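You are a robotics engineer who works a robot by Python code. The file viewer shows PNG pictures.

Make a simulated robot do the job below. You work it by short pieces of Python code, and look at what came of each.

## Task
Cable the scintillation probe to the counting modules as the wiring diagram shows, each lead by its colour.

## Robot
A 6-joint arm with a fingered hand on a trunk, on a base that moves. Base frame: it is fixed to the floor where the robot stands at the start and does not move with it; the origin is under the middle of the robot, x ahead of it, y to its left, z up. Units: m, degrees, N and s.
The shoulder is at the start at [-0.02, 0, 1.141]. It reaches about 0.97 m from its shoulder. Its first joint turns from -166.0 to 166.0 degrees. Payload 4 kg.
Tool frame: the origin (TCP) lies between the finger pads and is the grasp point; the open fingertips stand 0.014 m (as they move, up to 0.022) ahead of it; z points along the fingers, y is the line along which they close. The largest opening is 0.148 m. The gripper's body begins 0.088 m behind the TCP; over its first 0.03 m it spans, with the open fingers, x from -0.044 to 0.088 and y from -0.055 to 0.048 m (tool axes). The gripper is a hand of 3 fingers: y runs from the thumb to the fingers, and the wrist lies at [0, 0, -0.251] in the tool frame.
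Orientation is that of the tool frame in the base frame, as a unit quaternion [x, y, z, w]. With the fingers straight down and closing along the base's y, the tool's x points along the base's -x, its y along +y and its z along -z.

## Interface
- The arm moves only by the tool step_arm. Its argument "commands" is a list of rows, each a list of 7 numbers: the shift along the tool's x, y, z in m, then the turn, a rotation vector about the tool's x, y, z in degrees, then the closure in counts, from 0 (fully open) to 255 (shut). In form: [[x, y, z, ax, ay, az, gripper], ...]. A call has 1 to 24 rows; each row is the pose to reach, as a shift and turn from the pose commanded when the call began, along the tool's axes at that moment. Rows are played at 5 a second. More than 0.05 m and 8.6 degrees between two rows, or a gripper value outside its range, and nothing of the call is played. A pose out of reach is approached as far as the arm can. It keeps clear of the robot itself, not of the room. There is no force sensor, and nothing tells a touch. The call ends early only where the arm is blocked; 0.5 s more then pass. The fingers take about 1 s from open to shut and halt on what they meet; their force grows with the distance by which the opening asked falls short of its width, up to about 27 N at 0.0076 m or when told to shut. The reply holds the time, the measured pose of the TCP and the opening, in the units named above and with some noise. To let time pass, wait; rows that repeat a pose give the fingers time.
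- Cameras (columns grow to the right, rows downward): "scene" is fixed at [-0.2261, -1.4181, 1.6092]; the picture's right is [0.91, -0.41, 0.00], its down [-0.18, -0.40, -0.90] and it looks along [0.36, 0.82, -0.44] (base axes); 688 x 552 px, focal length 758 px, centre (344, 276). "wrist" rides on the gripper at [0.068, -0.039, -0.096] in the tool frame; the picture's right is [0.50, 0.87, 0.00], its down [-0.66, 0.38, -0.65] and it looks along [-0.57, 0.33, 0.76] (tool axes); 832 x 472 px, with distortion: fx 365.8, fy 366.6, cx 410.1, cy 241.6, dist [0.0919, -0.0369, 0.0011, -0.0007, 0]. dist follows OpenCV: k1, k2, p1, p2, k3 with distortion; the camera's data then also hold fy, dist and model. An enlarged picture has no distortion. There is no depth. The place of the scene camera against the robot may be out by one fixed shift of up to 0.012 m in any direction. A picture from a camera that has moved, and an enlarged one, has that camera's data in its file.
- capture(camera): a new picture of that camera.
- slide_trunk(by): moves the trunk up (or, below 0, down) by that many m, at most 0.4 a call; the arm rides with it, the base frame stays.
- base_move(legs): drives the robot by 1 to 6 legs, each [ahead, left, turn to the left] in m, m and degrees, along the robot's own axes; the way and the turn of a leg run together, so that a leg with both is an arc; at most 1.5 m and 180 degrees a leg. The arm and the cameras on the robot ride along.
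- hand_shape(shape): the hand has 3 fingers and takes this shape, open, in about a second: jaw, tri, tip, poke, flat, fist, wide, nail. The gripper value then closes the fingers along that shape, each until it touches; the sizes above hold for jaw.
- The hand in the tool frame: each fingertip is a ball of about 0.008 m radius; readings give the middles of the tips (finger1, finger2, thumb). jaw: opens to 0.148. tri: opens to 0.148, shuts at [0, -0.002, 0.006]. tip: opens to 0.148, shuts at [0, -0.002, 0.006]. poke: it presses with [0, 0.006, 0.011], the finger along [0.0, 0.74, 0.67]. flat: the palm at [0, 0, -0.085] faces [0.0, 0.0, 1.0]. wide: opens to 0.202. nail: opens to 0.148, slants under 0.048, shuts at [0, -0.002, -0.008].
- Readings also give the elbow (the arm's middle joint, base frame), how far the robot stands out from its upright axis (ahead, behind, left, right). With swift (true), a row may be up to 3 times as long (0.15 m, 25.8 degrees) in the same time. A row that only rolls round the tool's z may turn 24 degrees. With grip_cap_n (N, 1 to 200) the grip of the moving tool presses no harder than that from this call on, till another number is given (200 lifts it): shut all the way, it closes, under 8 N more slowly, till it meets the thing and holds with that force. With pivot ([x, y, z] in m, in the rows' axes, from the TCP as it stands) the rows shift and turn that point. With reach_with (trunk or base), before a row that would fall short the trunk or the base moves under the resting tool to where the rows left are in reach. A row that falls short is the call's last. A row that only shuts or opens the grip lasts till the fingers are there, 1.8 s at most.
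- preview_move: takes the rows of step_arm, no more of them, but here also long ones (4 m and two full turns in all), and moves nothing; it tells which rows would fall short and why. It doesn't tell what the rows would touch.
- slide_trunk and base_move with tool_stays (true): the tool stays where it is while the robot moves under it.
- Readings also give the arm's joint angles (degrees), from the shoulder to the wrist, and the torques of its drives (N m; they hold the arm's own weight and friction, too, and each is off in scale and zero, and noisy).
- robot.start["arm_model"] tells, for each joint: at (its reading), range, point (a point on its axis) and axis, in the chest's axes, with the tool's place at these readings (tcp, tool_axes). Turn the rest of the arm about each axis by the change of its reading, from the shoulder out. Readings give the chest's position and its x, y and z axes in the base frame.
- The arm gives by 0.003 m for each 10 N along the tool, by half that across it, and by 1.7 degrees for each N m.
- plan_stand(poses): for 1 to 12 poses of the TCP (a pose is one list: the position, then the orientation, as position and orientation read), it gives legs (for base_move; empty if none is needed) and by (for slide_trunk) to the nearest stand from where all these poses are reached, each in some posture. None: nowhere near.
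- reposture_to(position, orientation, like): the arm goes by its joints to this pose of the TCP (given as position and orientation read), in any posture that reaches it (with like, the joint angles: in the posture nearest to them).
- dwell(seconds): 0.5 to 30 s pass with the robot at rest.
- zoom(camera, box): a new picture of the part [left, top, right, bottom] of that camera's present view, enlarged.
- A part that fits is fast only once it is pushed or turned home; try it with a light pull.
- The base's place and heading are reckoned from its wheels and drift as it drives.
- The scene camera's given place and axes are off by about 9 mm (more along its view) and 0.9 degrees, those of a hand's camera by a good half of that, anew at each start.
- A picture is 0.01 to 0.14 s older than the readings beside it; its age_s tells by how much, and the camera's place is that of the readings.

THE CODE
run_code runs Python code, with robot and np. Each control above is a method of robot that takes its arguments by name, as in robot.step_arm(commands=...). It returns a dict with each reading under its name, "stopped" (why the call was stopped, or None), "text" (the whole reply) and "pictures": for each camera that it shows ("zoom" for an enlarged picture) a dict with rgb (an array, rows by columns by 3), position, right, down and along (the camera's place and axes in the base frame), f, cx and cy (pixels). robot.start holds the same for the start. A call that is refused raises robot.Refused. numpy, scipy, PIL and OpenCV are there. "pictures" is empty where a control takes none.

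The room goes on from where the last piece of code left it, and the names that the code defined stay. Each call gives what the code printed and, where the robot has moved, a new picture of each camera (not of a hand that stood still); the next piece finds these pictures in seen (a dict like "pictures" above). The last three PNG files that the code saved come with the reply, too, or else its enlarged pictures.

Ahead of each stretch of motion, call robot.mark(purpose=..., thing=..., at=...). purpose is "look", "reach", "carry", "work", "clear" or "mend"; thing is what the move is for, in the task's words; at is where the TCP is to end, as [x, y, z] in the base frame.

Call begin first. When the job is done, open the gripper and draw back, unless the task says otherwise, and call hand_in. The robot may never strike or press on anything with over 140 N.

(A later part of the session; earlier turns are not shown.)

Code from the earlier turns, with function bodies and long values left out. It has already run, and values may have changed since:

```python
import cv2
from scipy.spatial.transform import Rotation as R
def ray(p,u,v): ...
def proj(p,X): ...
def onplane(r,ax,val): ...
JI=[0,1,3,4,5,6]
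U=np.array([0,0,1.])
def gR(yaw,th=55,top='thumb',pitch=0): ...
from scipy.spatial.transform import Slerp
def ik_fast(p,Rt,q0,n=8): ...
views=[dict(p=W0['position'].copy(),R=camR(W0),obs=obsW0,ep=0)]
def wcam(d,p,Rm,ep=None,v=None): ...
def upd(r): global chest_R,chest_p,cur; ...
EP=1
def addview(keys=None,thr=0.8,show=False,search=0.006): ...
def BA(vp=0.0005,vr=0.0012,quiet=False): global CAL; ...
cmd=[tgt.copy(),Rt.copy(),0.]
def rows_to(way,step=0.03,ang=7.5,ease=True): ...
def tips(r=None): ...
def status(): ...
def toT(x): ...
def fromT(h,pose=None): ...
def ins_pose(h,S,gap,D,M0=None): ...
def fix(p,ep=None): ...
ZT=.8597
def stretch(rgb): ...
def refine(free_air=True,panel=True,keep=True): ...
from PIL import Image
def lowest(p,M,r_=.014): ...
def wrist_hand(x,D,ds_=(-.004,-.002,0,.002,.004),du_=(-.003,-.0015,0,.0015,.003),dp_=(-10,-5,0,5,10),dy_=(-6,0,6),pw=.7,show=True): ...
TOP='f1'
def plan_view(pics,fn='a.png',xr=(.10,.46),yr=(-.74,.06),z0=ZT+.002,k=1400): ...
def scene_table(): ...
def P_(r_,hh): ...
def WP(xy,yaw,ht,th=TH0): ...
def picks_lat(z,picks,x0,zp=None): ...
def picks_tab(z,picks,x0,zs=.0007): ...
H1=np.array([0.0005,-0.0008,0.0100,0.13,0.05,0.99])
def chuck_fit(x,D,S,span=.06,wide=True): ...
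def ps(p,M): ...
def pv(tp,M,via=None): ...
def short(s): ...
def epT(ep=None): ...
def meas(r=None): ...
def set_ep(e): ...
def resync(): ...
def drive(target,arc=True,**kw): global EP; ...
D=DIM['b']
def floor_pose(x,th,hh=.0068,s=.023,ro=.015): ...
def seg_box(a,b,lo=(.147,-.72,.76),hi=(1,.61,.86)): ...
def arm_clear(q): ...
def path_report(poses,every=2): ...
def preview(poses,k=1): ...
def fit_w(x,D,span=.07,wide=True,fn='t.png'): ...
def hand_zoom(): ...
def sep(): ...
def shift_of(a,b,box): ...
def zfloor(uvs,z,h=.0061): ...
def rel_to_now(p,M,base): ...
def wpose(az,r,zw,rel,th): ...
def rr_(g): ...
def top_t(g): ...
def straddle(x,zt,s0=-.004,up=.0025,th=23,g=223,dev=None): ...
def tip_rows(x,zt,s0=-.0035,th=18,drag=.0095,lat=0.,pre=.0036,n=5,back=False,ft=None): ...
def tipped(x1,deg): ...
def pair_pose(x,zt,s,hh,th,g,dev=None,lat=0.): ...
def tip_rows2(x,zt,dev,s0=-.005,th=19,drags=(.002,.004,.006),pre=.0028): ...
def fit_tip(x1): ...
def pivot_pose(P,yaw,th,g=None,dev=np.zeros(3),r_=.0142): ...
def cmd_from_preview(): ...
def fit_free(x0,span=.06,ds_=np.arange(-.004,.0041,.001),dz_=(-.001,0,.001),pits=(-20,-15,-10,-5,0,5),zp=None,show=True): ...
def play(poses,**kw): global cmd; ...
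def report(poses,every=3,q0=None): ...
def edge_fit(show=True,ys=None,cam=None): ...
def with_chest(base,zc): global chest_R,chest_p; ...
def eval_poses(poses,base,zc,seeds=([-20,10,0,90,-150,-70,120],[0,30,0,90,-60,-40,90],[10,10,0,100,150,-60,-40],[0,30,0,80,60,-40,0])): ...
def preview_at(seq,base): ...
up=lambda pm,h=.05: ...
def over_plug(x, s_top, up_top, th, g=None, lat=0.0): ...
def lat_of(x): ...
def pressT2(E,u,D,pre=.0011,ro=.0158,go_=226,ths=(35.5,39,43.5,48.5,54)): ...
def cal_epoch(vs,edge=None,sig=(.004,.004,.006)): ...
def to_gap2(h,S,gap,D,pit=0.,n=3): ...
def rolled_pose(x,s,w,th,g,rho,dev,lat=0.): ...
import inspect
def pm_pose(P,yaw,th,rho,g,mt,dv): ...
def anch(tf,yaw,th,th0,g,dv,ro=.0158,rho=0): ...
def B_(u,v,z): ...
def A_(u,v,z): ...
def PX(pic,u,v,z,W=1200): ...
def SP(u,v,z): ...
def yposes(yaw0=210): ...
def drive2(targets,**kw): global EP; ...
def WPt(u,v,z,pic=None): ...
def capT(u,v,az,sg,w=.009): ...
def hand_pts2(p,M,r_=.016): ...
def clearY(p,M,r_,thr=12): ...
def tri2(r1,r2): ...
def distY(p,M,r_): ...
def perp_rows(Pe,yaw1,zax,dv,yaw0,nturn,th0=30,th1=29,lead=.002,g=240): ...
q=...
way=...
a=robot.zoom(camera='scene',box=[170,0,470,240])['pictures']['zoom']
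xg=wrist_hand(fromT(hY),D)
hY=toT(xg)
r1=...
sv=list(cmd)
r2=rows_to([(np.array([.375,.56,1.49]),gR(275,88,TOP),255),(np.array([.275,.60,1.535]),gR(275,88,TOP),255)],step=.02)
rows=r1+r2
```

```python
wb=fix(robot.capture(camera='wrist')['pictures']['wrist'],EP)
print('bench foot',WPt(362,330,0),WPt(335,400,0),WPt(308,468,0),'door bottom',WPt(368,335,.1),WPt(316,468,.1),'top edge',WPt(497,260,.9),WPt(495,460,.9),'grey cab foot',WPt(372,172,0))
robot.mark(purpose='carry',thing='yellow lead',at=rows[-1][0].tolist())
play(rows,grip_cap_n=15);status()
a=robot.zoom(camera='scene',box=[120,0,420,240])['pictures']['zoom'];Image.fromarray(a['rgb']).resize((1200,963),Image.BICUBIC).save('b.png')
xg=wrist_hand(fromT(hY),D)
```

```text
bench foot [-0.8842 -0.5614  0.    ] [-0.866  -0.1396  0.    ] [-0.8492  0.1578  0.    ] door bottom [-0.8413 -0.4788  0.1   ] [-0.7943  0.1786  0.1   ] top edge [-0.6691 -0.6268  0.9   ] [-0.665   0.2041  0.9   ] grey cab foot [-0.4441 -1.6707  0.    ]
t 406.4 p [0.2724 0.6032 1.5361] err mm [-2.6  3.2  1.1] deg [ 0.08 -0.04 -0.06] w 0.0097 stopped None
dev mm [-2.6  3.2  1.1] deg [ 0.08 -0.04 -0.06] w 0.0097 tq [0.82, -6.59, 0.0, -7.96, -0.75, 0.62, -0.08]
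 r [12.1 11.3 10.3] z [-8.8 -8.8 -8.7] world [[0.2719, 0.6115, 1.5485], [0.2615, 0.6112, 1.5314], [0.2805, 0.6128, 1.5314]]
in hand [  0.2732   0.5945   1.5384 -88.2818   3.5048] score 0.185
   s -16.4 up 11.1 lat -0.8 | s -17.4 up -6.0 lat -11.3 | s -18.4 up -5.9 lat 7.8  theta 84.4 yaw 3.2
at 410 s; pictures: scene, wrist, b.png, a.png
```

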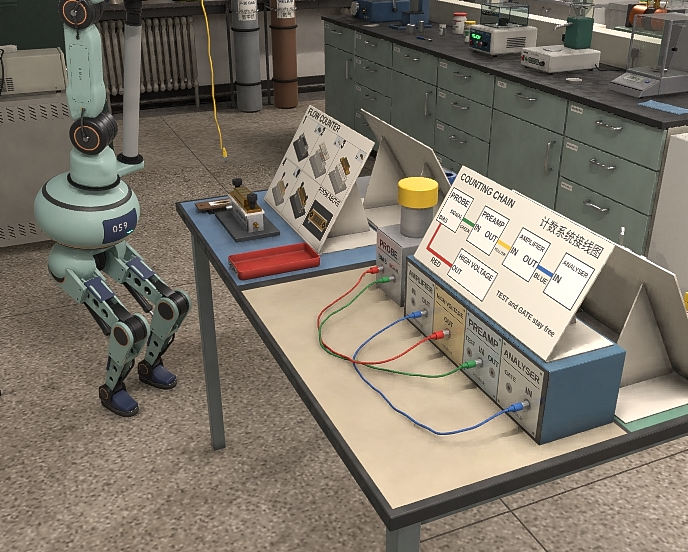

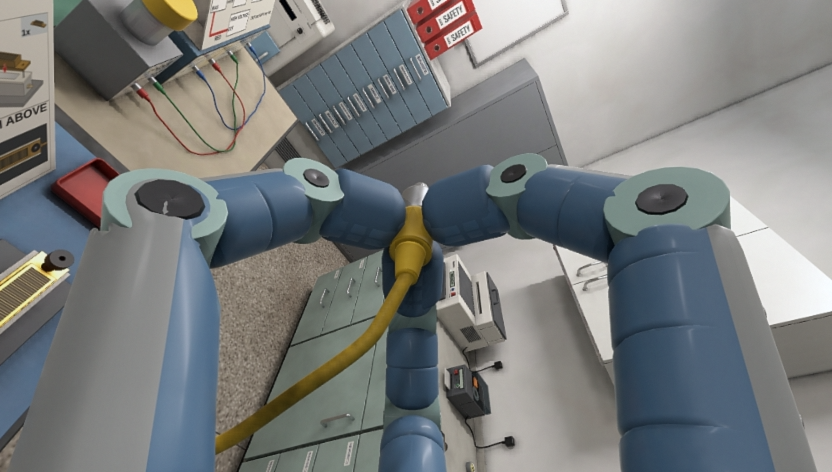

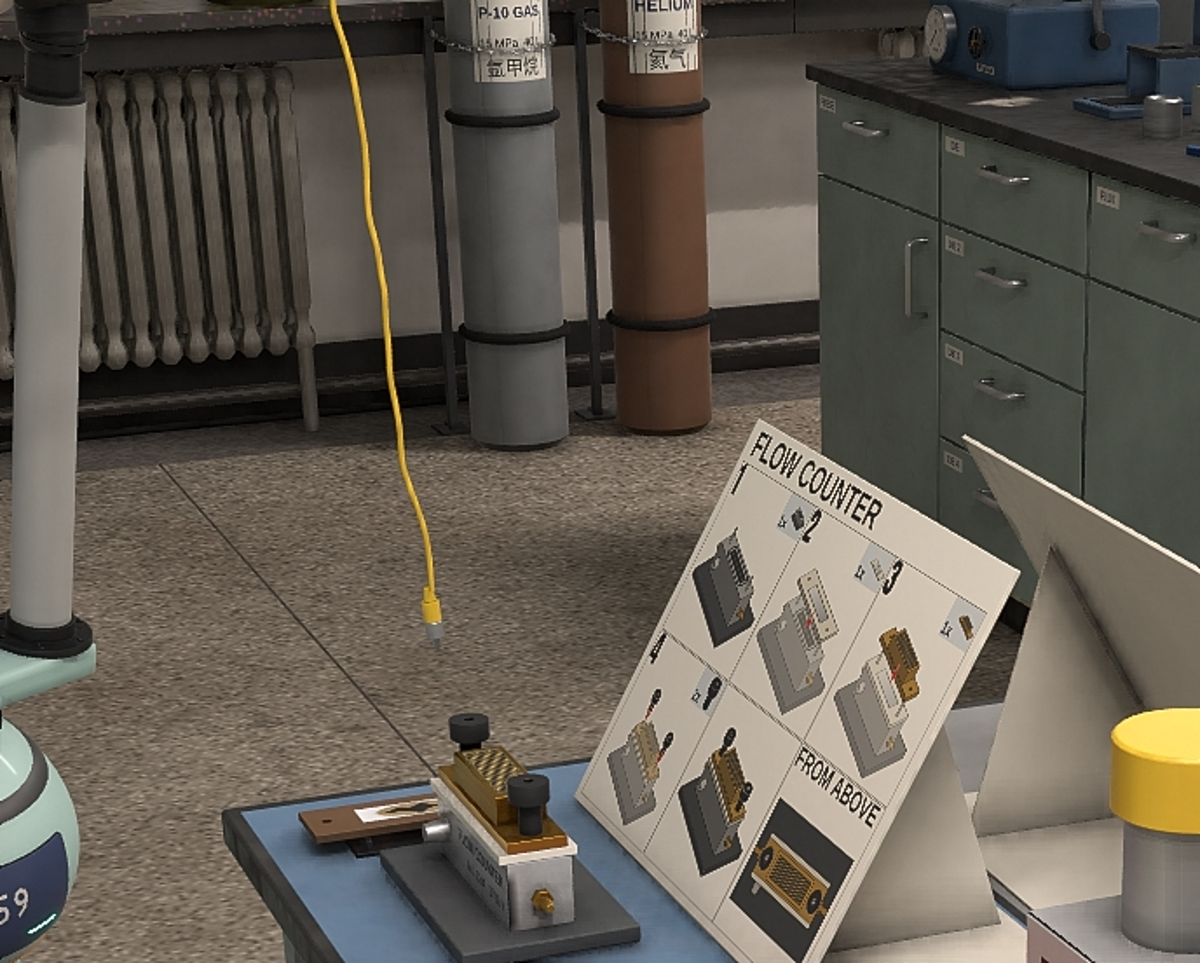

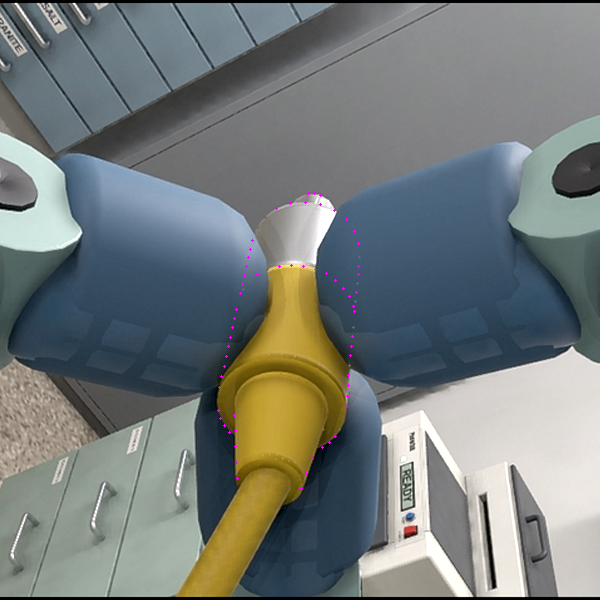

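```python
hY=toT(xg);BF=(-.21,-.78,30)
seq=[(np.array([.29,-.57,1.42]),gR(0,86,TOP)),(np.array([.27,-.42,1.15]),gR(0,86,TOP)),ins_pose(hY,np.array(CAL['F']['amp_in']),-.01,D,gR(0,80,'f1')),(np.array([.30,-.3,1.0]),gR(0,80,TOP)),(np.array([.24,-.48,.97]),gR(-45,50,TOP)),pivot_pose([.21,-.54,ZT+.012],-60,29)[:2],pivot_pose([.16,-.5,ZT+.012],-20,29)[:2],pivot_pose([.132,-.5,ZT+.012],0,29)[:2],pivot_pose([.134,-.5,ZT],0,52)[:2],ins_pose(hY,np.array(CAL['F']['pre_out']),-.01,D,gR(0,80,'f1'))]
preview_at(seq,BF)
report([rel_to_now(p,M,BF)+(255,) for p,M in seq],1)
```

```text
10 every row is in reach
fingertips at the last pose, as now bent (base frame): [[0.312, 0.414, 0.927], [0.302, 0.414, 0.91], [0.321, 0.417, 0.909]]
0 [0.268 0.538 1.42 ] [-12. -13.  86. 100. -43. -43.] 0.0 {}
1 [0.416 0.57  1.15 ] [-28.   8. 106.  70. -64.   6.] 0.0 {}
2 [0.592 0.429 0.913] [-22.  58.  53.  67. -54.   5.] 0.0 {}
3 [0.538 0.549 1.   ] [-30.  34.  84.  74. -64.   8.] 0.0 {}
4 [0.354 0.595 0.97 ] [-24.  26.  83. 125. -80.  -1.] 0.0 {}
5 [0.283 0.614 0.868] [-12.  23.  95. 145. -63.   2.] 0.0 {}
6 [0.325 0.663 0.868] [-20.  13. 113. 131. -43. -14.] 0.0 {}
7 [0.326 0.691 0.868] [-20.   7. 123. 124. -31. -24.] 0.0 {}
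8 [0.326 0.688 0.86 ] [-28.  13. 133.  77. -48.  29.] 0.0 {}
9 [0.312 0.408 0.913] [ -1.  34. 107.  32. -60.  45.] 0.0 {}
at 414 s; pictures: scene, wrist
```

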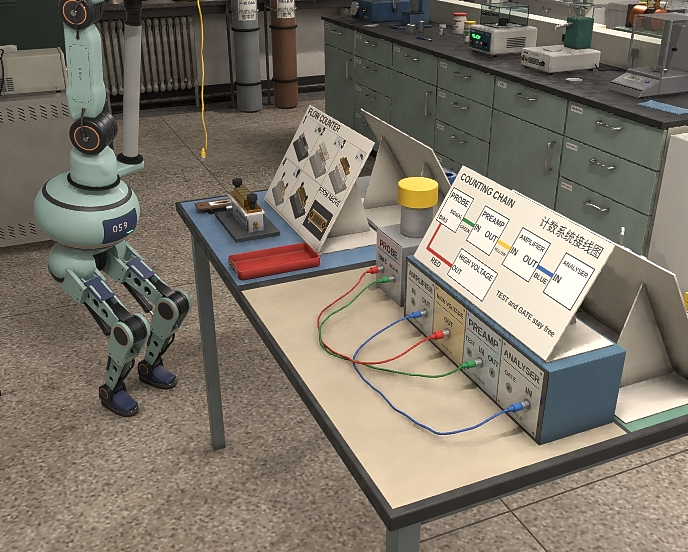

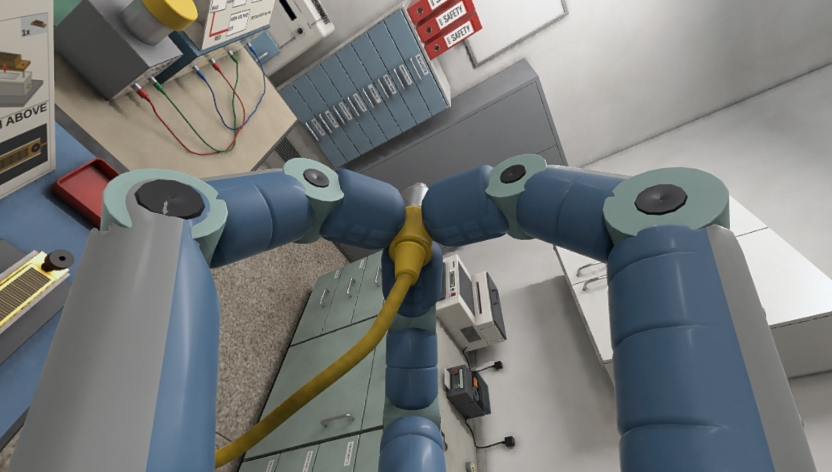

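```python
robot.mark(purpose='carry',thing='yellow lead',at=[.228,-.561,1.535])
drive2([(-.235,.58,-5),BF]);status()
xg=wrist_hand(fromT(hY),D)
```

```text
[[0.0020157928316760884, -0.5251688674734074, 50.5], [-0.2741938488527189, -1.354129826645401, 35.0]]
stopped None base [-0.2415, -0.7869, 28.0] tcp [ 0.2109 -0.5765  1.5354] q [-26.0, -11.6, 0.0, 65.6, 104.7, -57.7, -62.0] t 431.4
dev mm [-1.2  0.7  0.1] deg [-0.  0. -0.] w 0.0098 tq [0.21, -6.76, -0.1, -8.05, -0.83, 0.63, -0.03]
 r [12.1 11.3 10.3] z [-8.8 -8.8 -8.7] world [[0.2013, -0.5753, 1.5479], [0.2005, -0.5857, 1.5308], [0.201, -0.5666, 1.5308]]
in hand [ 0.2188 -0.5758  1.5375 -3.7161  2.6299] score 0.178
   s -16.9 up 11.2 lat -0.6 | s -17.9 up -5.8 lat -11.0 | s -18.6 up -5.8 lat 8.1  theta 85.4 yaw 2.5
at 432 s; pictures: scene, wrist, a.png
```

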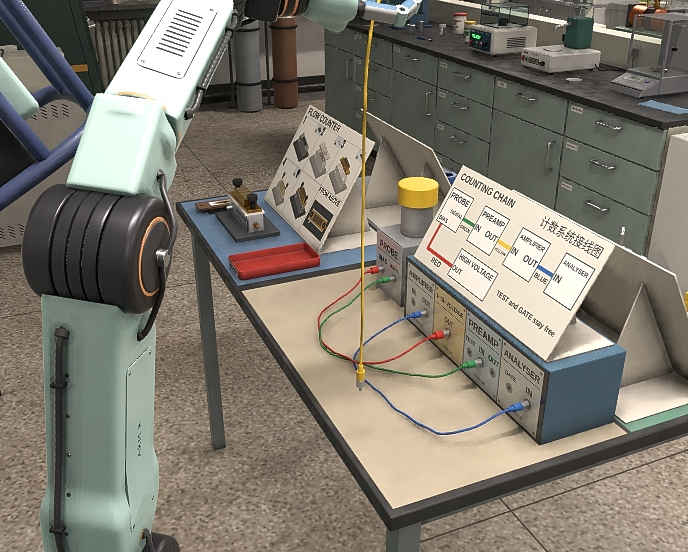

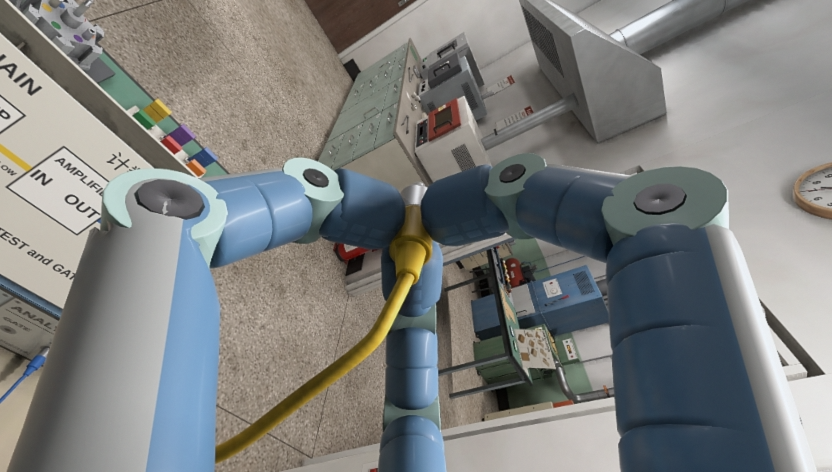

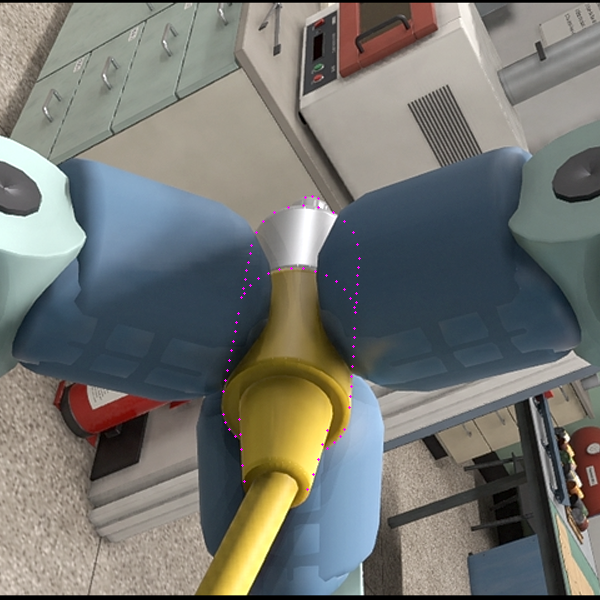

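```python
hY=toT(xg)
z=fix(robot.zoom(camera='wrist',box=[0,270,200,410])['pictures']['zoom'],EP);im=np.ascontiguousarray(stretch(z['rgb']))
for k_,C in CAL['F'].items():
    u=proj(z,np.array(C))[0]
    if np.abs(u).max()<3000:cv2.drawMarker(im,(int(u[0]),int(u[1])),(255,0,255),0,12);cv2.putText(im,k_,(int(u[0])+5,int(u[1])-5),0,.5,(255,0,255),1)
Image.fromarray(im).save('a.png')
def y2px(n=8):
    import time;o=[]
    for i in range(n):
        r=robot.capture(camera='scene');im=r['pictures']['scene']['rgb'].astype(int);m=(im[...,0]>150)&(im[...,1]>120)&(im[...,2]<70)&(im[...,0]-im[...,1]<70);m[:345]=0;m[:,:250]=0;m[:,480:]=0
        v,u=np.nonzero(m);k=v>v.max()-6;o.append((r.get('clock'),round(u[k].mean(),1),v.max()))
    return o
print(y2px())
p,M=meas();sc_=fix(robot.capture(camera='scene')['pictures']['scene'],EP);print(proj(sc_,p-M[:,2]*.065-U*.53),p)
```

```text
[(None, np.float64(360.9), np.int64(379)), (None, np.float64(360.9), np.int64(379)), (None, np.float64(360.9), np.int64(379)), (None, np.float64(360.9), np.int64(379)), (None, np.float64(360.9), np.int64(379)), (None, np.float64(360.9), np.int64(379)), (None, np.float64(360.9), np.int64(379)), (None, np.float64(360.9), np.int64(379))]
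[[346.7592 376.3579]] [ 0.2097 -0.5757  1.5355]
at 432 s; pictures: a.png
```

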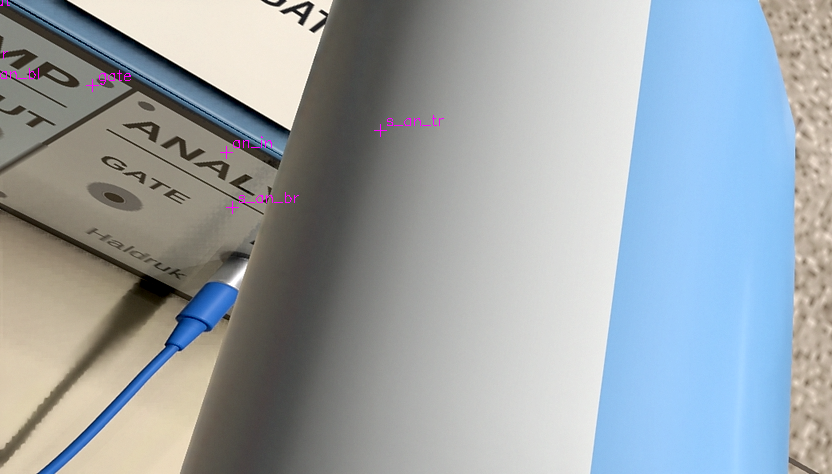

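```python
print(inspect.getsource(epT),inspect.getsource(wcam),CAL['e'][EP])
for k_,uv in(('gate',(115,197)),('an_in',(240,262)),('s_an_tl',(146,106)),('s_pre_tr',(106,85))):
    C=CAL['F'].get(k_)
    if C is None:print(k_,'none');continue
    X=onplane(ray(z,*uv),2,C[2]);print(k_,C,X,X-C)
print({k:np.round(v,4).tolist() for k,v in CAL['F'].items()})
s2=fix(robot.zoom(camera='scene',box=[320,0,440,96])['pictures']['zoom'],EP);im=np.ascontiguousarray(s2['rgb'])
for t in tips():
    u=proj(s2,t)[0];cv2.circle(im,(int(u[0]),int(u[1])),30,(255,255,0),1)
Image.fromarray(im).save('a.png')
```

```text
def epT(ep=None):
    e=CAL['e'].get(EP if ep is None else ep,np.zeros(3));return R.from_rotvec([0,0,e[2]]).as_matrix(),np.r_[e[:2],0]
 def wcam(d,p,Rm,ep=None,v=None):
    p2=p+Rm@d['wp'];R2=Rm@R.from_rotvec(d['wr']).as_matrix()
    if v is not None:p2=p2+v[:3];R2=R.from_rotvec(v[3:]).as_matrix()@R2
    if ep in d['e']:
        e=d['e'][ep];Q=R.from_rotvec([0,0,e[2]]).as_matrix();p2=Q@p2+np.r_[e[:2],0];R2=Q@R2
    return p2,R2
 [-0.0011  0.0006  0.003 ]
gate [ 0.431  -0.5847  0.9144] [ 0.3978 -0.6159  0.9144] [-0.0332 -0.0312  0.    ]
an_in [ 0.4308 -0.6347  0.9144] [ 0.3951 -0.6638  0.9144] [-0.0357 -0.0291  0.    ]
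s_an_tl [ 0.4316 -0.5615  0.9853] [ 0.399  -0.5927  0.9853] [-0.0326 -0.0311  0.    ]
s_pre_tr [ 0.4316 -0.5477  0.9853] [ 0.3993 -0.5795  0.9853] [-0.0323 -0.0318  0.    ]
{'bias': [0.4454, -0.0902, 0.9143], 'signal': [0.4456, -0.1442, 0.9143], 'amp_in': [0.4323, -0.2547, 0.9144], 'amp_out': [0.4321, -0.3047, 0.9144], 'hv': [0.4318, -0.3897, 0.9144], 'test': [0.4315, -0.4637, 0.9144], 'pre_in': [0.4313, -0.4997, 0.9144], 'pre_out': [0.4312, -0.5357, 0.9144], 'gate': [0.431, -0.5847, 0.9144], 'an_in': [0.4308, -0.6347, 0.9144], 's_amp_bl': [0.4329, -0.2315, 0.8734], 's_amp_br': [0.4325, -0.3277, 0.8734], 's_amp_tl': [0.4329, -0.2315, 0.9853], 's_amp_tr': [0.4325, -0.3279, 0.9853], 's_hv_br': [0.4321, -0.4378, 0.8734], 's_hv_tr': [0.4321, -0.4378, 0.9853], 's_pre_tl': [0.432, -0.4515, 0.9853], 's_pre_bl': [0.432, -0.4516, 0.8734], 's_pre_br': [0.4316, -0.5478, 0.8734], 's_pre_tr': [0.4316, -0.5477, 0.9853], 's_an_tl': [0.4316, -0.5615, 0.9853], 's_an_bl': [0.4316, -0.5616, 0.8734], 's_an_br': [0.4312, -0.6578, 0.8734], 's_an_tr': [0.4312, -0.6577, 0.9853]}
at 432 s; pictures: a.png
```

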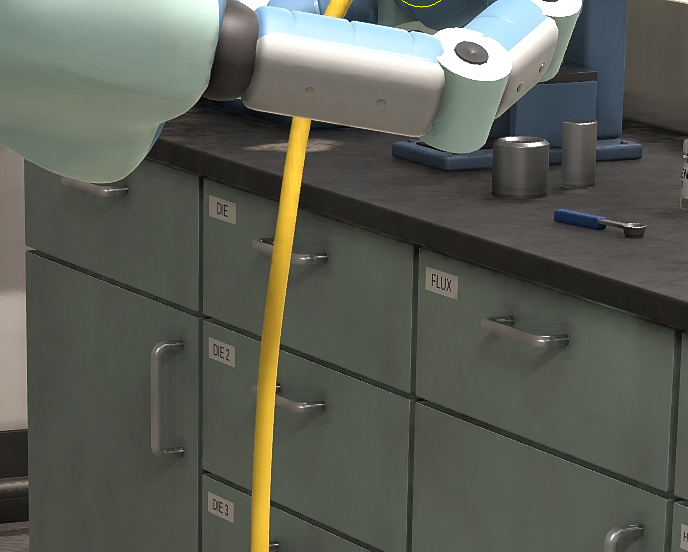

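```python
def shift_ep(dxy,at,dth):
    # new world = Rot(dth)(old-at)+at+dxy
    e=CAL['e'][EP];Q=R.from_rotvec([0,0,dth]).as_matrix()[:2,:2];t=Q@(e[:2]-np.array(at))+np.array(at)+np.array(dxy);set_ep(np.r_[t,e[2]+dth])
A1=onplane(ray(z,2,208),2,ZT);A2=onplane(ray(z,222,319),2,ZT);print(A1,A2,np.degrees(np.arctan2(A1[0]-A2[0],A1[1]-A2[1])))
A1=onplane(ray(z,20,22),2,.998);A2=onplane(ray(z,278,160),2,.998);print(A1,A2,np.degrees(np.arctan2(A1[0]-A2[0],A1[1]-A2[1])))
shift_ep([.0328,.0313],[.399,-.596],np.radians(1.0))
n=len(views);addview(search=.006,thr=.6,show=True)
z=fix(robot.zoom(camera='wrist',box=[0,270,120,338])['pictures']['zoom'],EP);im=np.ascontiguousarray(stretch(z['rgb']))
for k_,C in CAL['F'].items():
    u=proj(z,np.array(C))[0]
    if np.abs(u).max()<3000:cv2.drawMarker(im,(int(u[0]),int(u[1])),(255,0,255),0,12);cv2.putText(im,k_,(int(u[0])+5,int(u[1])-5),0,.5,(255,0,255),1)
Image.fromarray(im).save('a.png');del views[n:]
p,M=meas();sc_=fix(robot.capture(camera='scene')['pictures']['scene'],EP);print(p,proj(sc_,p-M[:,2]*.065-U*.53),proj(sc_,p-M[:,2]*.06-U*.1))
for dd in(.05,.06,.07):
    Hc=p-M[:,2]*dd;print(dd,Hc,onplane(ray(sc_,361,391),1,Hc[1]))
```

```text
[ 0.4003 -0.5986  0.8597] [ 0.3948 -0.6848  0.8597] 3.705196819504839
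[ 0.3989 -0.5482  0.998 ] [ 0.3968 -0.6332  0.998 ] 1.3634031471126324
view ['an_in', 's_an_tl']
[ 0.2422 -0.5478  1.5355] [[359.1654 362.4116]] [[364.8636  72.1033]]
0.05 [ 0.1922 -0.5476  1.5373] [ 0.1806 -0.5476  0.9551]
0.06 [ 0.1822 -0.5476  1.5376] [ 0.1807 -0.5476  0.9551]
0.07 [ 0.1722 -0.5475  1.538 ] [ 0.1807 -0.5475  0.9551]
at 432 s; pictures: v.png, a.png
```

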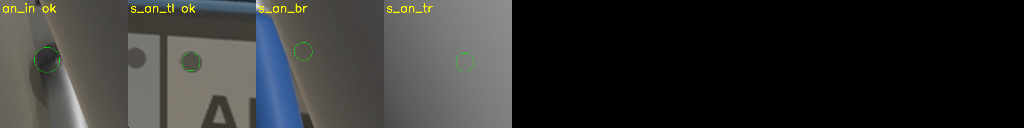

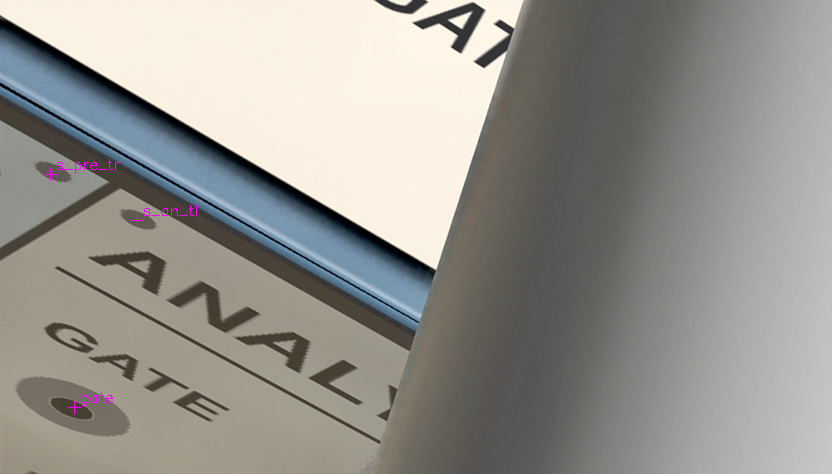

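```python
plan_view([scene_table()],xr=(.12,.46),yr=(-.74,-.04),k=1600)
```

```text
at 432 s; pictures: a.png
```

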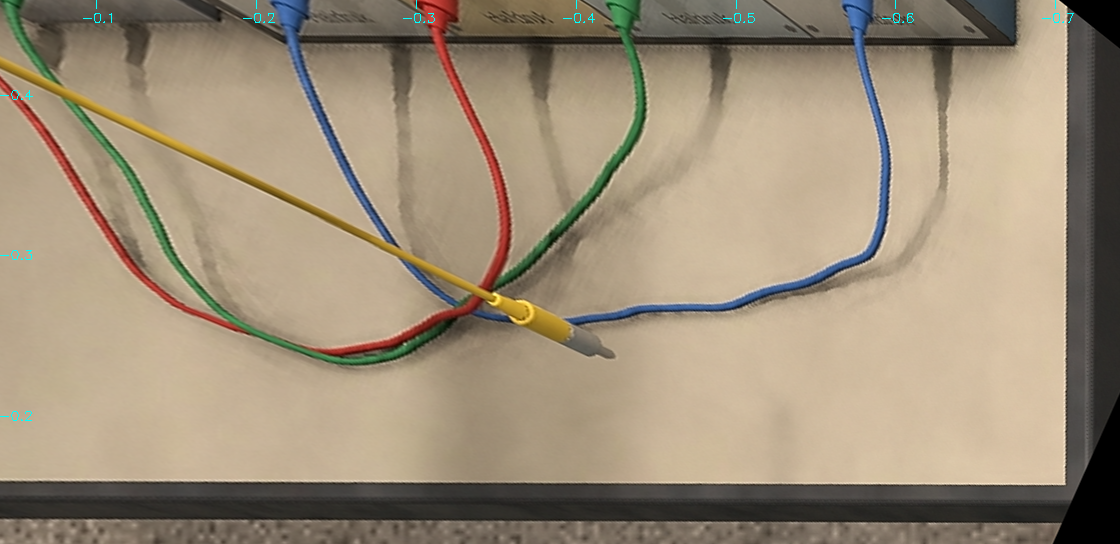

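```python
S=np.array(CAL['F']['amp_in']);DEV=np.array([-.001,.001,.0002]);z0=1.5355-(.955-ZT);Mh=cmd[1].copy()
pI,MI=ins_pose(hY,S,.03,D,gR(0,80,'f1'));print(pI,z0)
Hs=[(-.012,.240,-.638),(.012,.232,-.617),(.035,.220,-.585),(.065,.206,-.545),(.12,.190,-.485),(.20,.182,-.405),(.28,.190,-.33),(.36,.218,-.268),(.43,.26,-.25),(.485,.295,-.252)]
slp=Slerp([0,1],R.from_matrix([Mh,MI]))
way=[(np.array([x+.061,y,z0-d]),slp(np.clip(d/.5,0,1)).as_matrix(),255) for d,x,y in Hs]
rA=[(cmd[0]+(way[0][0]-cmd[0])*i/7,Mh,255) for i in range(1,8)]
sv=list(cmd);cmd[:]=list(rA[-1]);rB=rows_to(way[1:5],step=.02,ease=False);cmd[:]=list(rB[-1]);rC=rows_to(way[5:]+[(pI+U*.008-DEV,MI,255)],step=.03);cmd[:]=sv
print(len(rA),len(rB),len(rC));report(rA+rB+rC,3);preview(rA+rB+rC,2);print(lowest(*rC[-1][:2]))
```

```text
[ 0.3842 -0.2552  0.9129] 1.4402000000000001
7 11 20
0 [ 0.252 -0.561  1.524] [-20.  -7.  62. 110. -51. -63.] 0.0001 {}
3 [ 0.276 -0.6    1.488] [ -9. -11.  73. 112. -41. -59.] 0.0 {}
6 [ 0.301 -0.638  1.452] [  1. -12.  81. 113. -30. -55.] 0.0 {}
9 [ 0.286 -0.599  1.414] [ -7. -13.  87.  98. -36. -40.] 0.0 {}
12 [ 0.27  -0.554  1.382] [-16. -11.  91.  89. -44. -31.] 0.0 {}
15 [ 0.257 -0.512  1.346] [-22.  -8.  94.  83. -50. -24.] 0.0 {}
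18 [ 0.248 -0.468  1.304] [-27.  -3.  95.  79. -56. -17.] 0.0 {}
21 [ 0.243 -0.417  1.252] [-31.   4.  95.  76. -61. -10.] 0.0 {}
24 [ 0.246 -0.361  1.195] [-34.  14.  91.  75. -64.  -5.] 0.0 {}
27 [ 0.258 -0.305  1.132] [-35.  25.  83.  74. -65.  -2.] 0.0 {}
30 [ 0.286 -0.262  1.066] [-33.  37.  73.  72. -64.   0.] 0.0 {}
33 [ 0.328 -0.25   0.998] [-30.  46.  64.  70. -61.   3.] 0.0 {}
36 [ 0.369 -0.254  0.938] [-26.  55.  57.  68. -58.   5.] 0.0 {}
37 [ 0.385 -0.256  0.921] [-25.  58.  53.  67. -56.   5.] 0.0 {}
19 every row is in reach
fingertips at the last pose, as now bent (base frame): [[0.348, -0.289, 0.934], [0.347, -0.299, 0.917], [0.347, -0.28, 0.916]]
{'f1tip': 68, 'f1k1': 89, 'f1mid': 100, 'f1k2': 109, 'f1prox': 87, 'f2tip': 39, 'f2k1': 33, 'f2mid': 29, 'f2k2': 22, 'f2prox': 27, 'thtip': 39, 'thk1': 33, 'thmid': 29, 'thk2': 22, 'thprox': 27, 'cam': 92, 'palm': 26, 'neck': 37, 'wrist': 25}
at 432 s; pictures: scene, wrist
```

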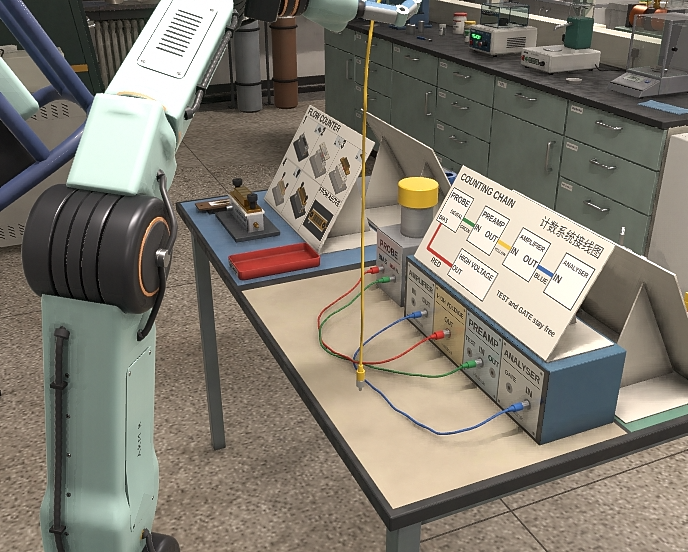

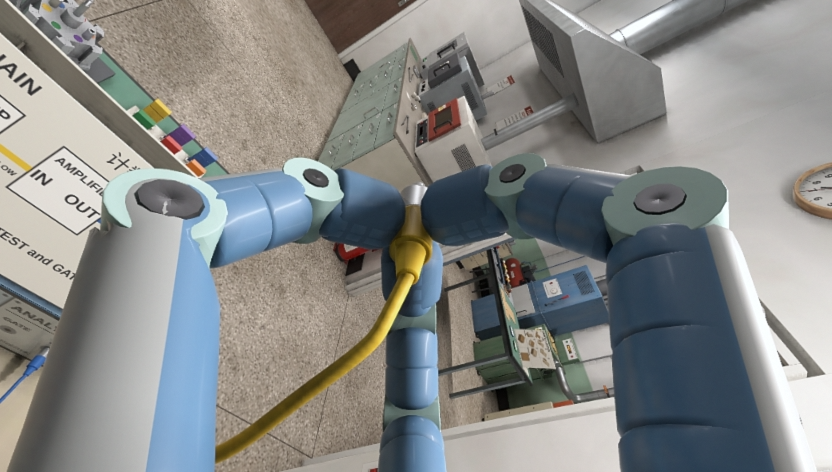

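```python
robot.mark(purpose='carry',thing='yellow lead',at=rB[-1][0].tolist())
play(rA+rB,grip_cap_n=15)
plan_view([scene_table()],xr=(.12,.46),yr=(-.74,-.04),k=1600)
```

```text
t 436.0 p [ 0.2474 -0.4839  1.3197] err mm [-3.6  1.1 -0.5] deg [-0.1  -0.1   0.16] w 0.0097 stopped None
at 436 s; pictures: scene, wrist, a.png
```

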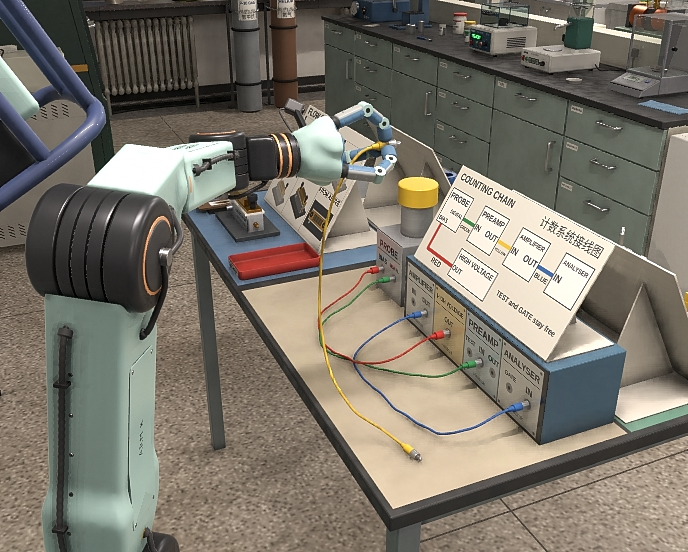

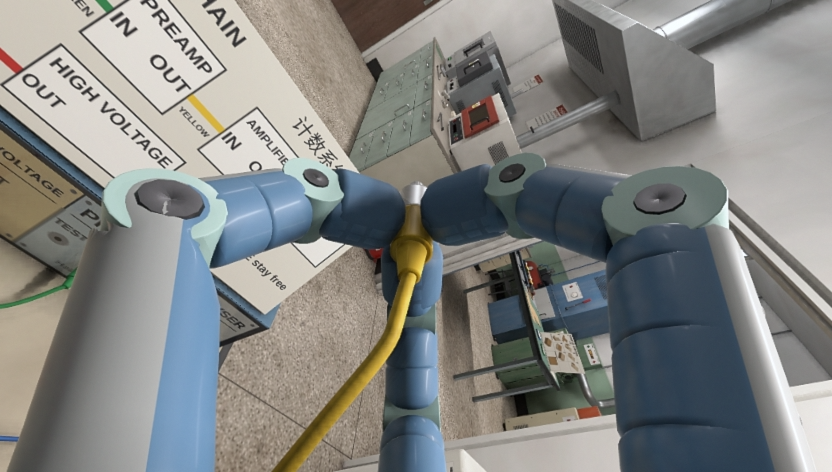

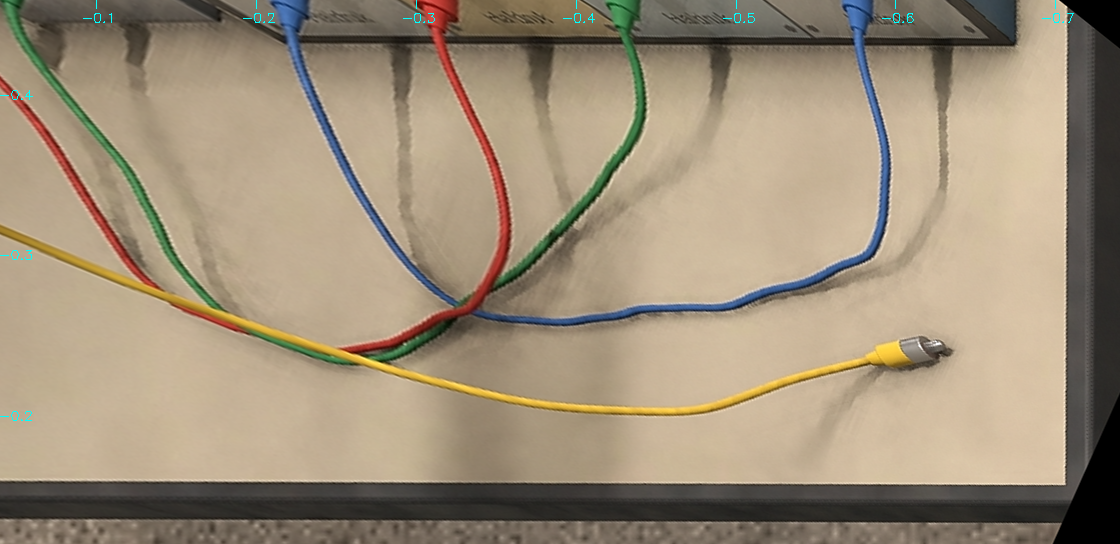

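```python
robot.mark(purpose='carry',thing='yellow lead, plug to AMPLIFIER IN',at=rC[-1][0].tolist())
play(rC,grip_cap_n=15);status()
plan_view([scene_table()],xr=(.12,.46),yr=(-.74,-.04),k=1600)
z=fix(robot.zoom(camera='wrist',box=[170,0,650,272])['pictures']['zoom'],EP);im=np.ascontiguousarray(stretch(z['rgb']))
for k_,C in CAL['F'].items():
    u=proj(z,np.array(C))[0]
    if np.abs(u).max()<3000 and (np.array(C)-z['position'])@z['along']>0:cv2.drawMarker(im,(int(u[0]),int(u[1])),(255,0,255),0,12);cv2.putText(im,k_,(int(u[0])+5,int(u[1])-5),0,.5,(255,0,255),1)
Image.fromarray(im).save('b.png')
```

```text
t 440.9 p [ 0.3826 -0.2565  0.9204] err mm [-2.5 -0.2 -0.3] deg [-0.04  0.25 -0.04] w 0.0096 stopped None
dev mm [-2.5 -0.2 -0.3] deg [-0.04  0.25 -0.04] w 0.0096 tq [-1.82, -18.78, 0.0, -7.67, -0.73, -0.77, 0.0]
 r [12.1 11.3 10.3] z [-8.8 -8.8 -8.7] world [[0.3749, -0.2565, 0.9332], [0.3739, -0.267, 0.9162], [0.3732, -0.2479, 0.9161]]
at 443 s; pictures: scene, wrist, a.png, b.png
```

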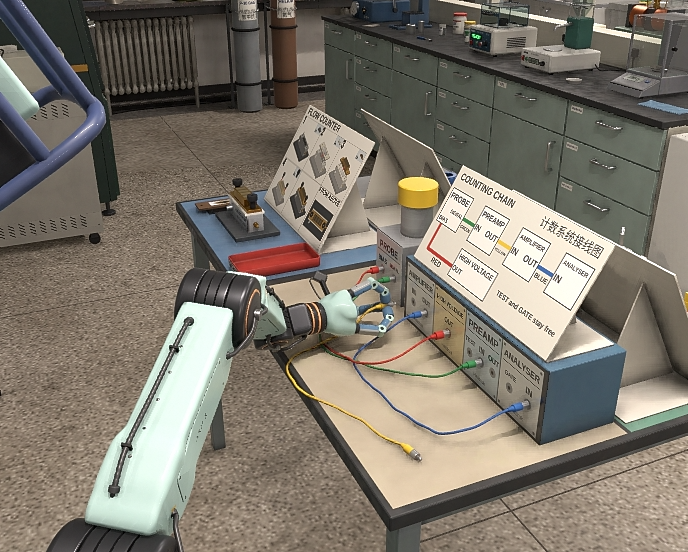

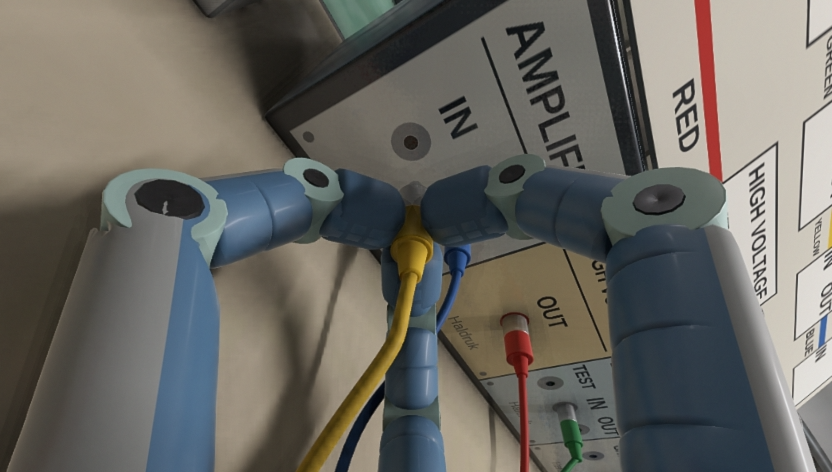

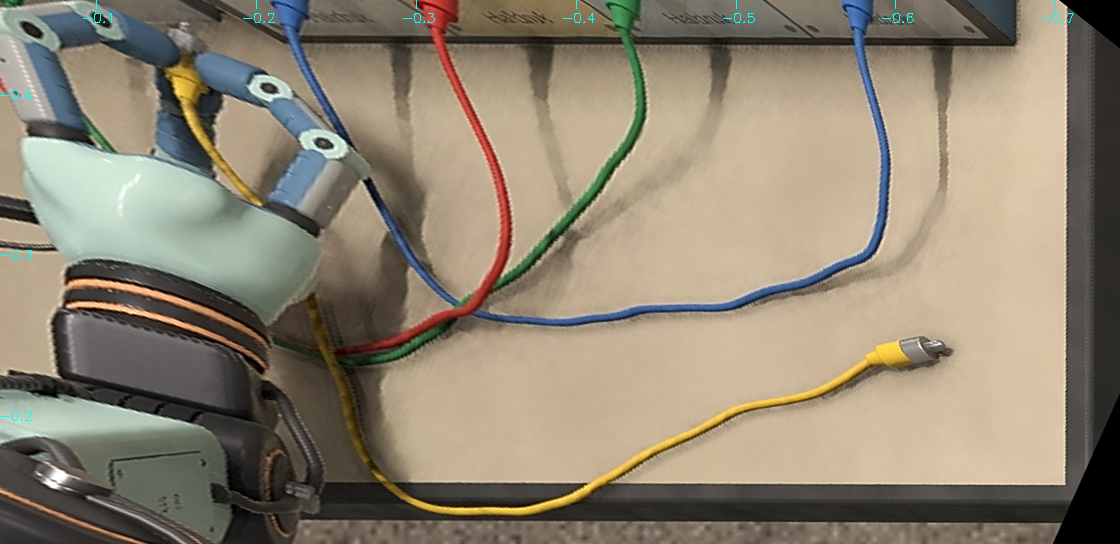

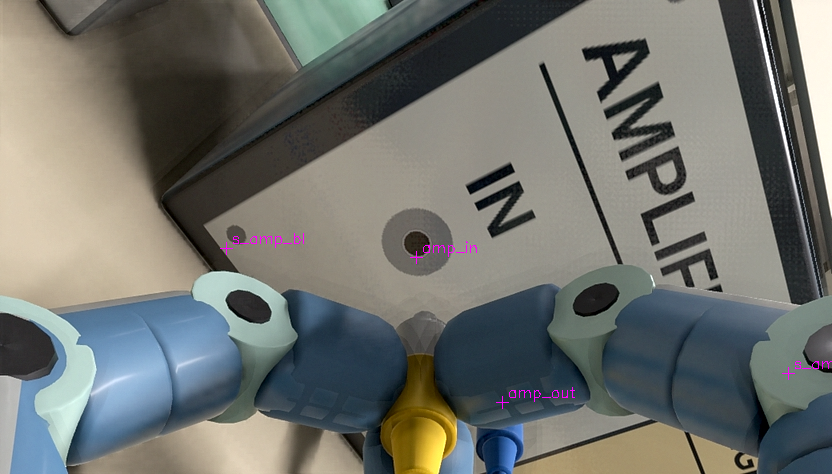

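```python
n=len(views);addview(keys=['amp_in','s_amp_bl','s_amp_tl','s_amp_tr','test','pre_out','gate','s_hv_br','s_pre_bl','s_hv_tr','s_pre_tl','s_pre_br'],search=.006,show=True);vA=views[-1];del views[n:]
z=fix(robot.zoom(camera='wrist',box=[440,310,720,469])['pictures']['zoom'],EP);im=np.ascontiguousarray(stretch(z['rgb']))
for k_,C in CAL['F'].items():
    u=proj(z,np.array(C))[0]
    if np.abs(u).max()<3000 and (np.array(C)-z['position'])@z['along']>0:cv2.drawMarker(im,(int(u[0]),int(u[1])),(255,0,255),0,12);cv2.putText(im,k_,(int(u[0])+5,int(u[1])-5),0,.5,(255,0,255),1)
Image.fromarray(im).save('b.png')
```

```text
view ['amp_in', 'test', 'gate', 's_amp_bl', 's_hv_br', 's_pre_bl']
at 453 s; pictures: v.png, b.png
```

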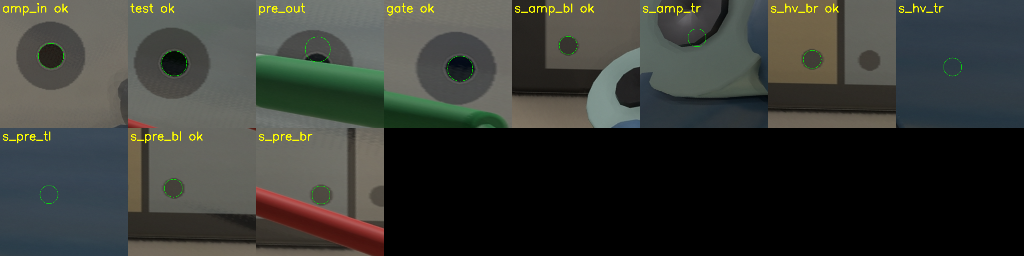

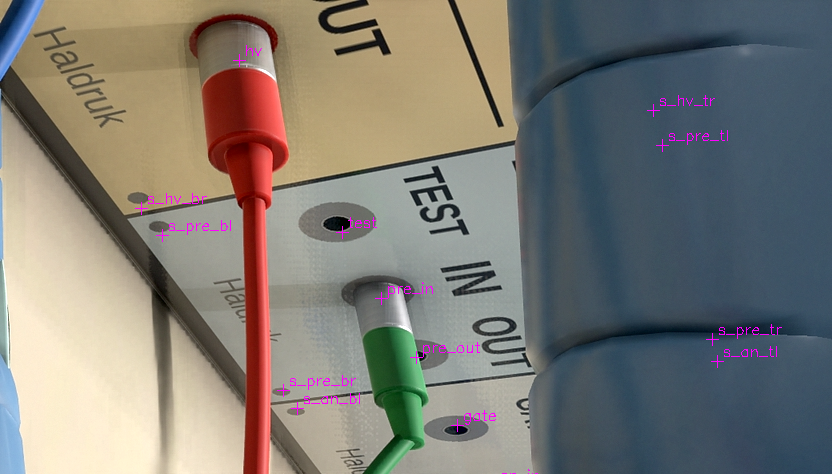

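```python
e=cal_epoch([vA],sig=(.02,.02,.03));set_ep(e);print(meas()[0],cmd[0])
xh,zz=chuck_fit(fromT(hY),D,S,wide=False,span=.08)
plan_view([scene_table()],xr=(.12,.46),yr=(-.74,-.04),k=1600)
```

```text
e [ 5.32 12.88 48.85] c [-0.01 -0.01  0.54 -0.32 -0.48  0.05] rms 0.46
[ 0.3744 -0.258   0.9204] [ 0.3769 -0.2577  0.9207]
fit [ 0.3842 -0.2565  0.9208  1.6722 -1.3021] 0.177
   s -17.9 up 12.0 lat -1.3 | s -18.5 up -5.1 lat -11.7 | s -19.2 up -5.1 lat 7.4  theta 86.4 yaw 2.4
  angles f1-f2 107 f2-th 122 th-f1 131
tip - socket mm [-39.08  -1.53   6.19] yaw,pitch [ 1.7 -1.3]
at 459 s; pictures: t.png, a.png
```

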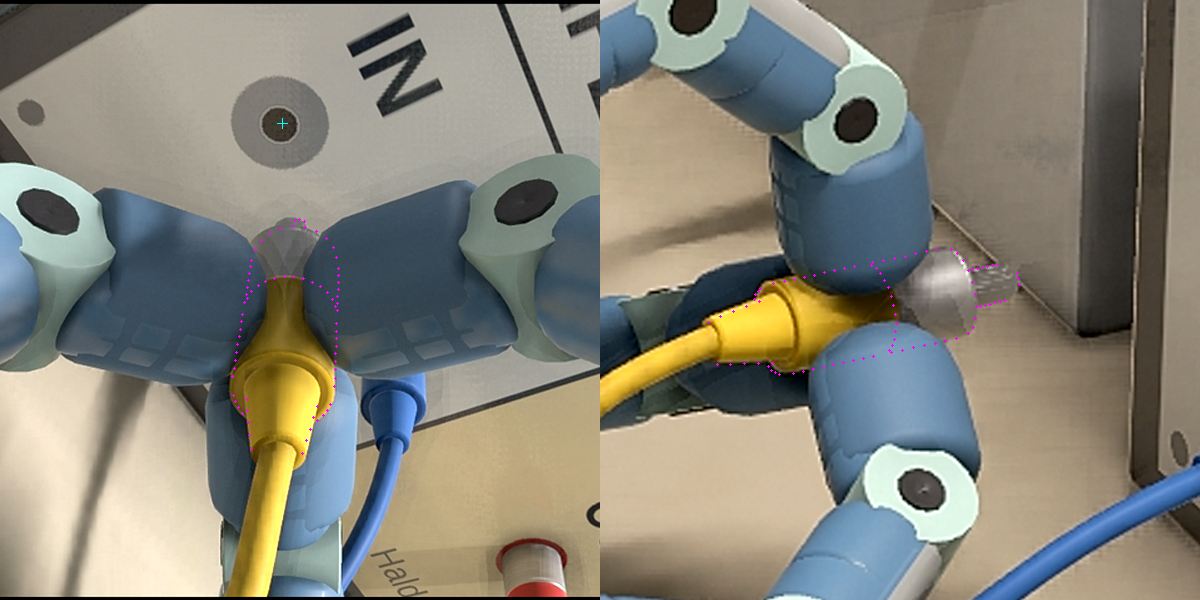

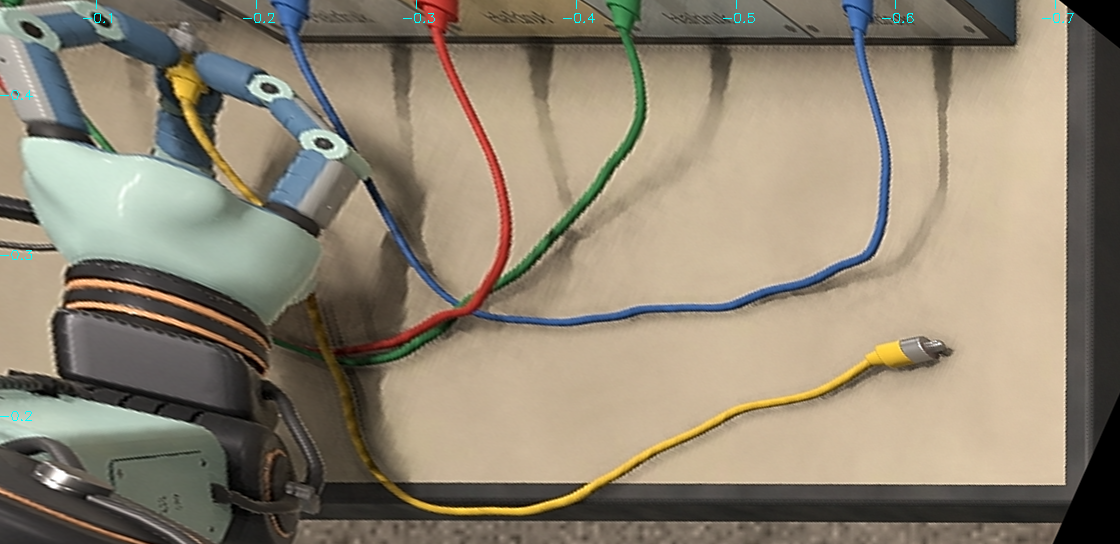

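```python
hY=toT(xh);refine(free_air=False,keep=False);rows=to_gap2(hY,S,.003,D,pit=-2.0,n=5)
p0=cmd[0].copy();pe=rows[-1][0];rows=[(np.r_[p0[0]+(pe[0]-p0[0])*u,r_[0][1:]],r_[1],255) for u,r_ in zip((.14,.4,.68,.9,1),rows)]
print(lowest(*rows[-1][:2]));preview(rows)
robot.mark(purpose='carry',thing='yellow lead, plug to AMPLIFIER IN',at=rows[-1][0].tolist())
play(rows,grip_cap_n=15);refine(free_air=False,keep=False);status()
xh,zz=chuck_fit(fromT(hY),D,S,wide=False)
```

```text
view ['amp_in', 'test', 'gate', 's_amp_bl', 's_hv_br', 's_pre_bl', 's_an_bl']
corr mm [-0.14 -0.13  0.58] deg [-0.   -0.04  0.02] rms 0.045 dev [-2.6 -0.4  0.4]
{'f1tip': 61, 'f1k1': 83, 'f1mid': 94, 'f1k2': 103, 'f1prox': 82, 'f2tip': 33, 'f2k1': 26, 'f2mid': 23, 'f2k2': 16, 'f2prox': 21, 'thtip': 33, 'thk1': 26, 'thmid': 23, 'thk2': 16, 'thprox': 21, 'cam': 87, 'palm': 20, 'neck': 33, 'wrist': 20}
5 every row is in reach
fingertips at the last pose, as now bent (base frame): [[0.385, -0.288, 0.927], [0.383, -0.298, 0.91], [0.383, -0.279, 0.909]]
t 474.3 p [ 0.4119 -0.2564  0.9134] err mm [-1.2 -0.9 -0.7] deg [ 0.17  0.04 -0.  ] w 0.0096 stopped None
view ['test', 's_hv_br', 's_pre_bl']
corr mm [-0.6   0.68  0.23] deg [ 0.   -0.01 -0.01] rms 0.039 dev [-1.8 -0.2 -0.5]
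dev mm [-1.8 -0.2 -0.5] deg [ 0.17  0.03 -0.02] w 0.0096 tq [-1.24, -19.8, 0.09, -8.2, -0.85, -0.7, -0.02]
 r [12.1 11.3 10.3] z [-8.8 -8.8 -8.7] world [[0.4037, -0.2558, 0.9265], [0.4025, -0.2663, 0.9095], [0.4018, -0.2472, 0.9094]]
fit [ 0.4205 -0.2546  0.9141  0.2314 -1.6927] 0.16
   s -17.2 up 11.9 lat -1.2 | s -17.9 up -5.2 lat -11.6 | s -18.5 up -5.2 lat 7.5  theta 86.3 yaw 2.2
  angles f1-f2 108 f2-th 121 th-f1 130
tip - socket mm [-2.8   0.17 -0.63] yaw,pitch [ 0.2 -1.7]
at 474 s; pictures: scene, wrist, t.png
```

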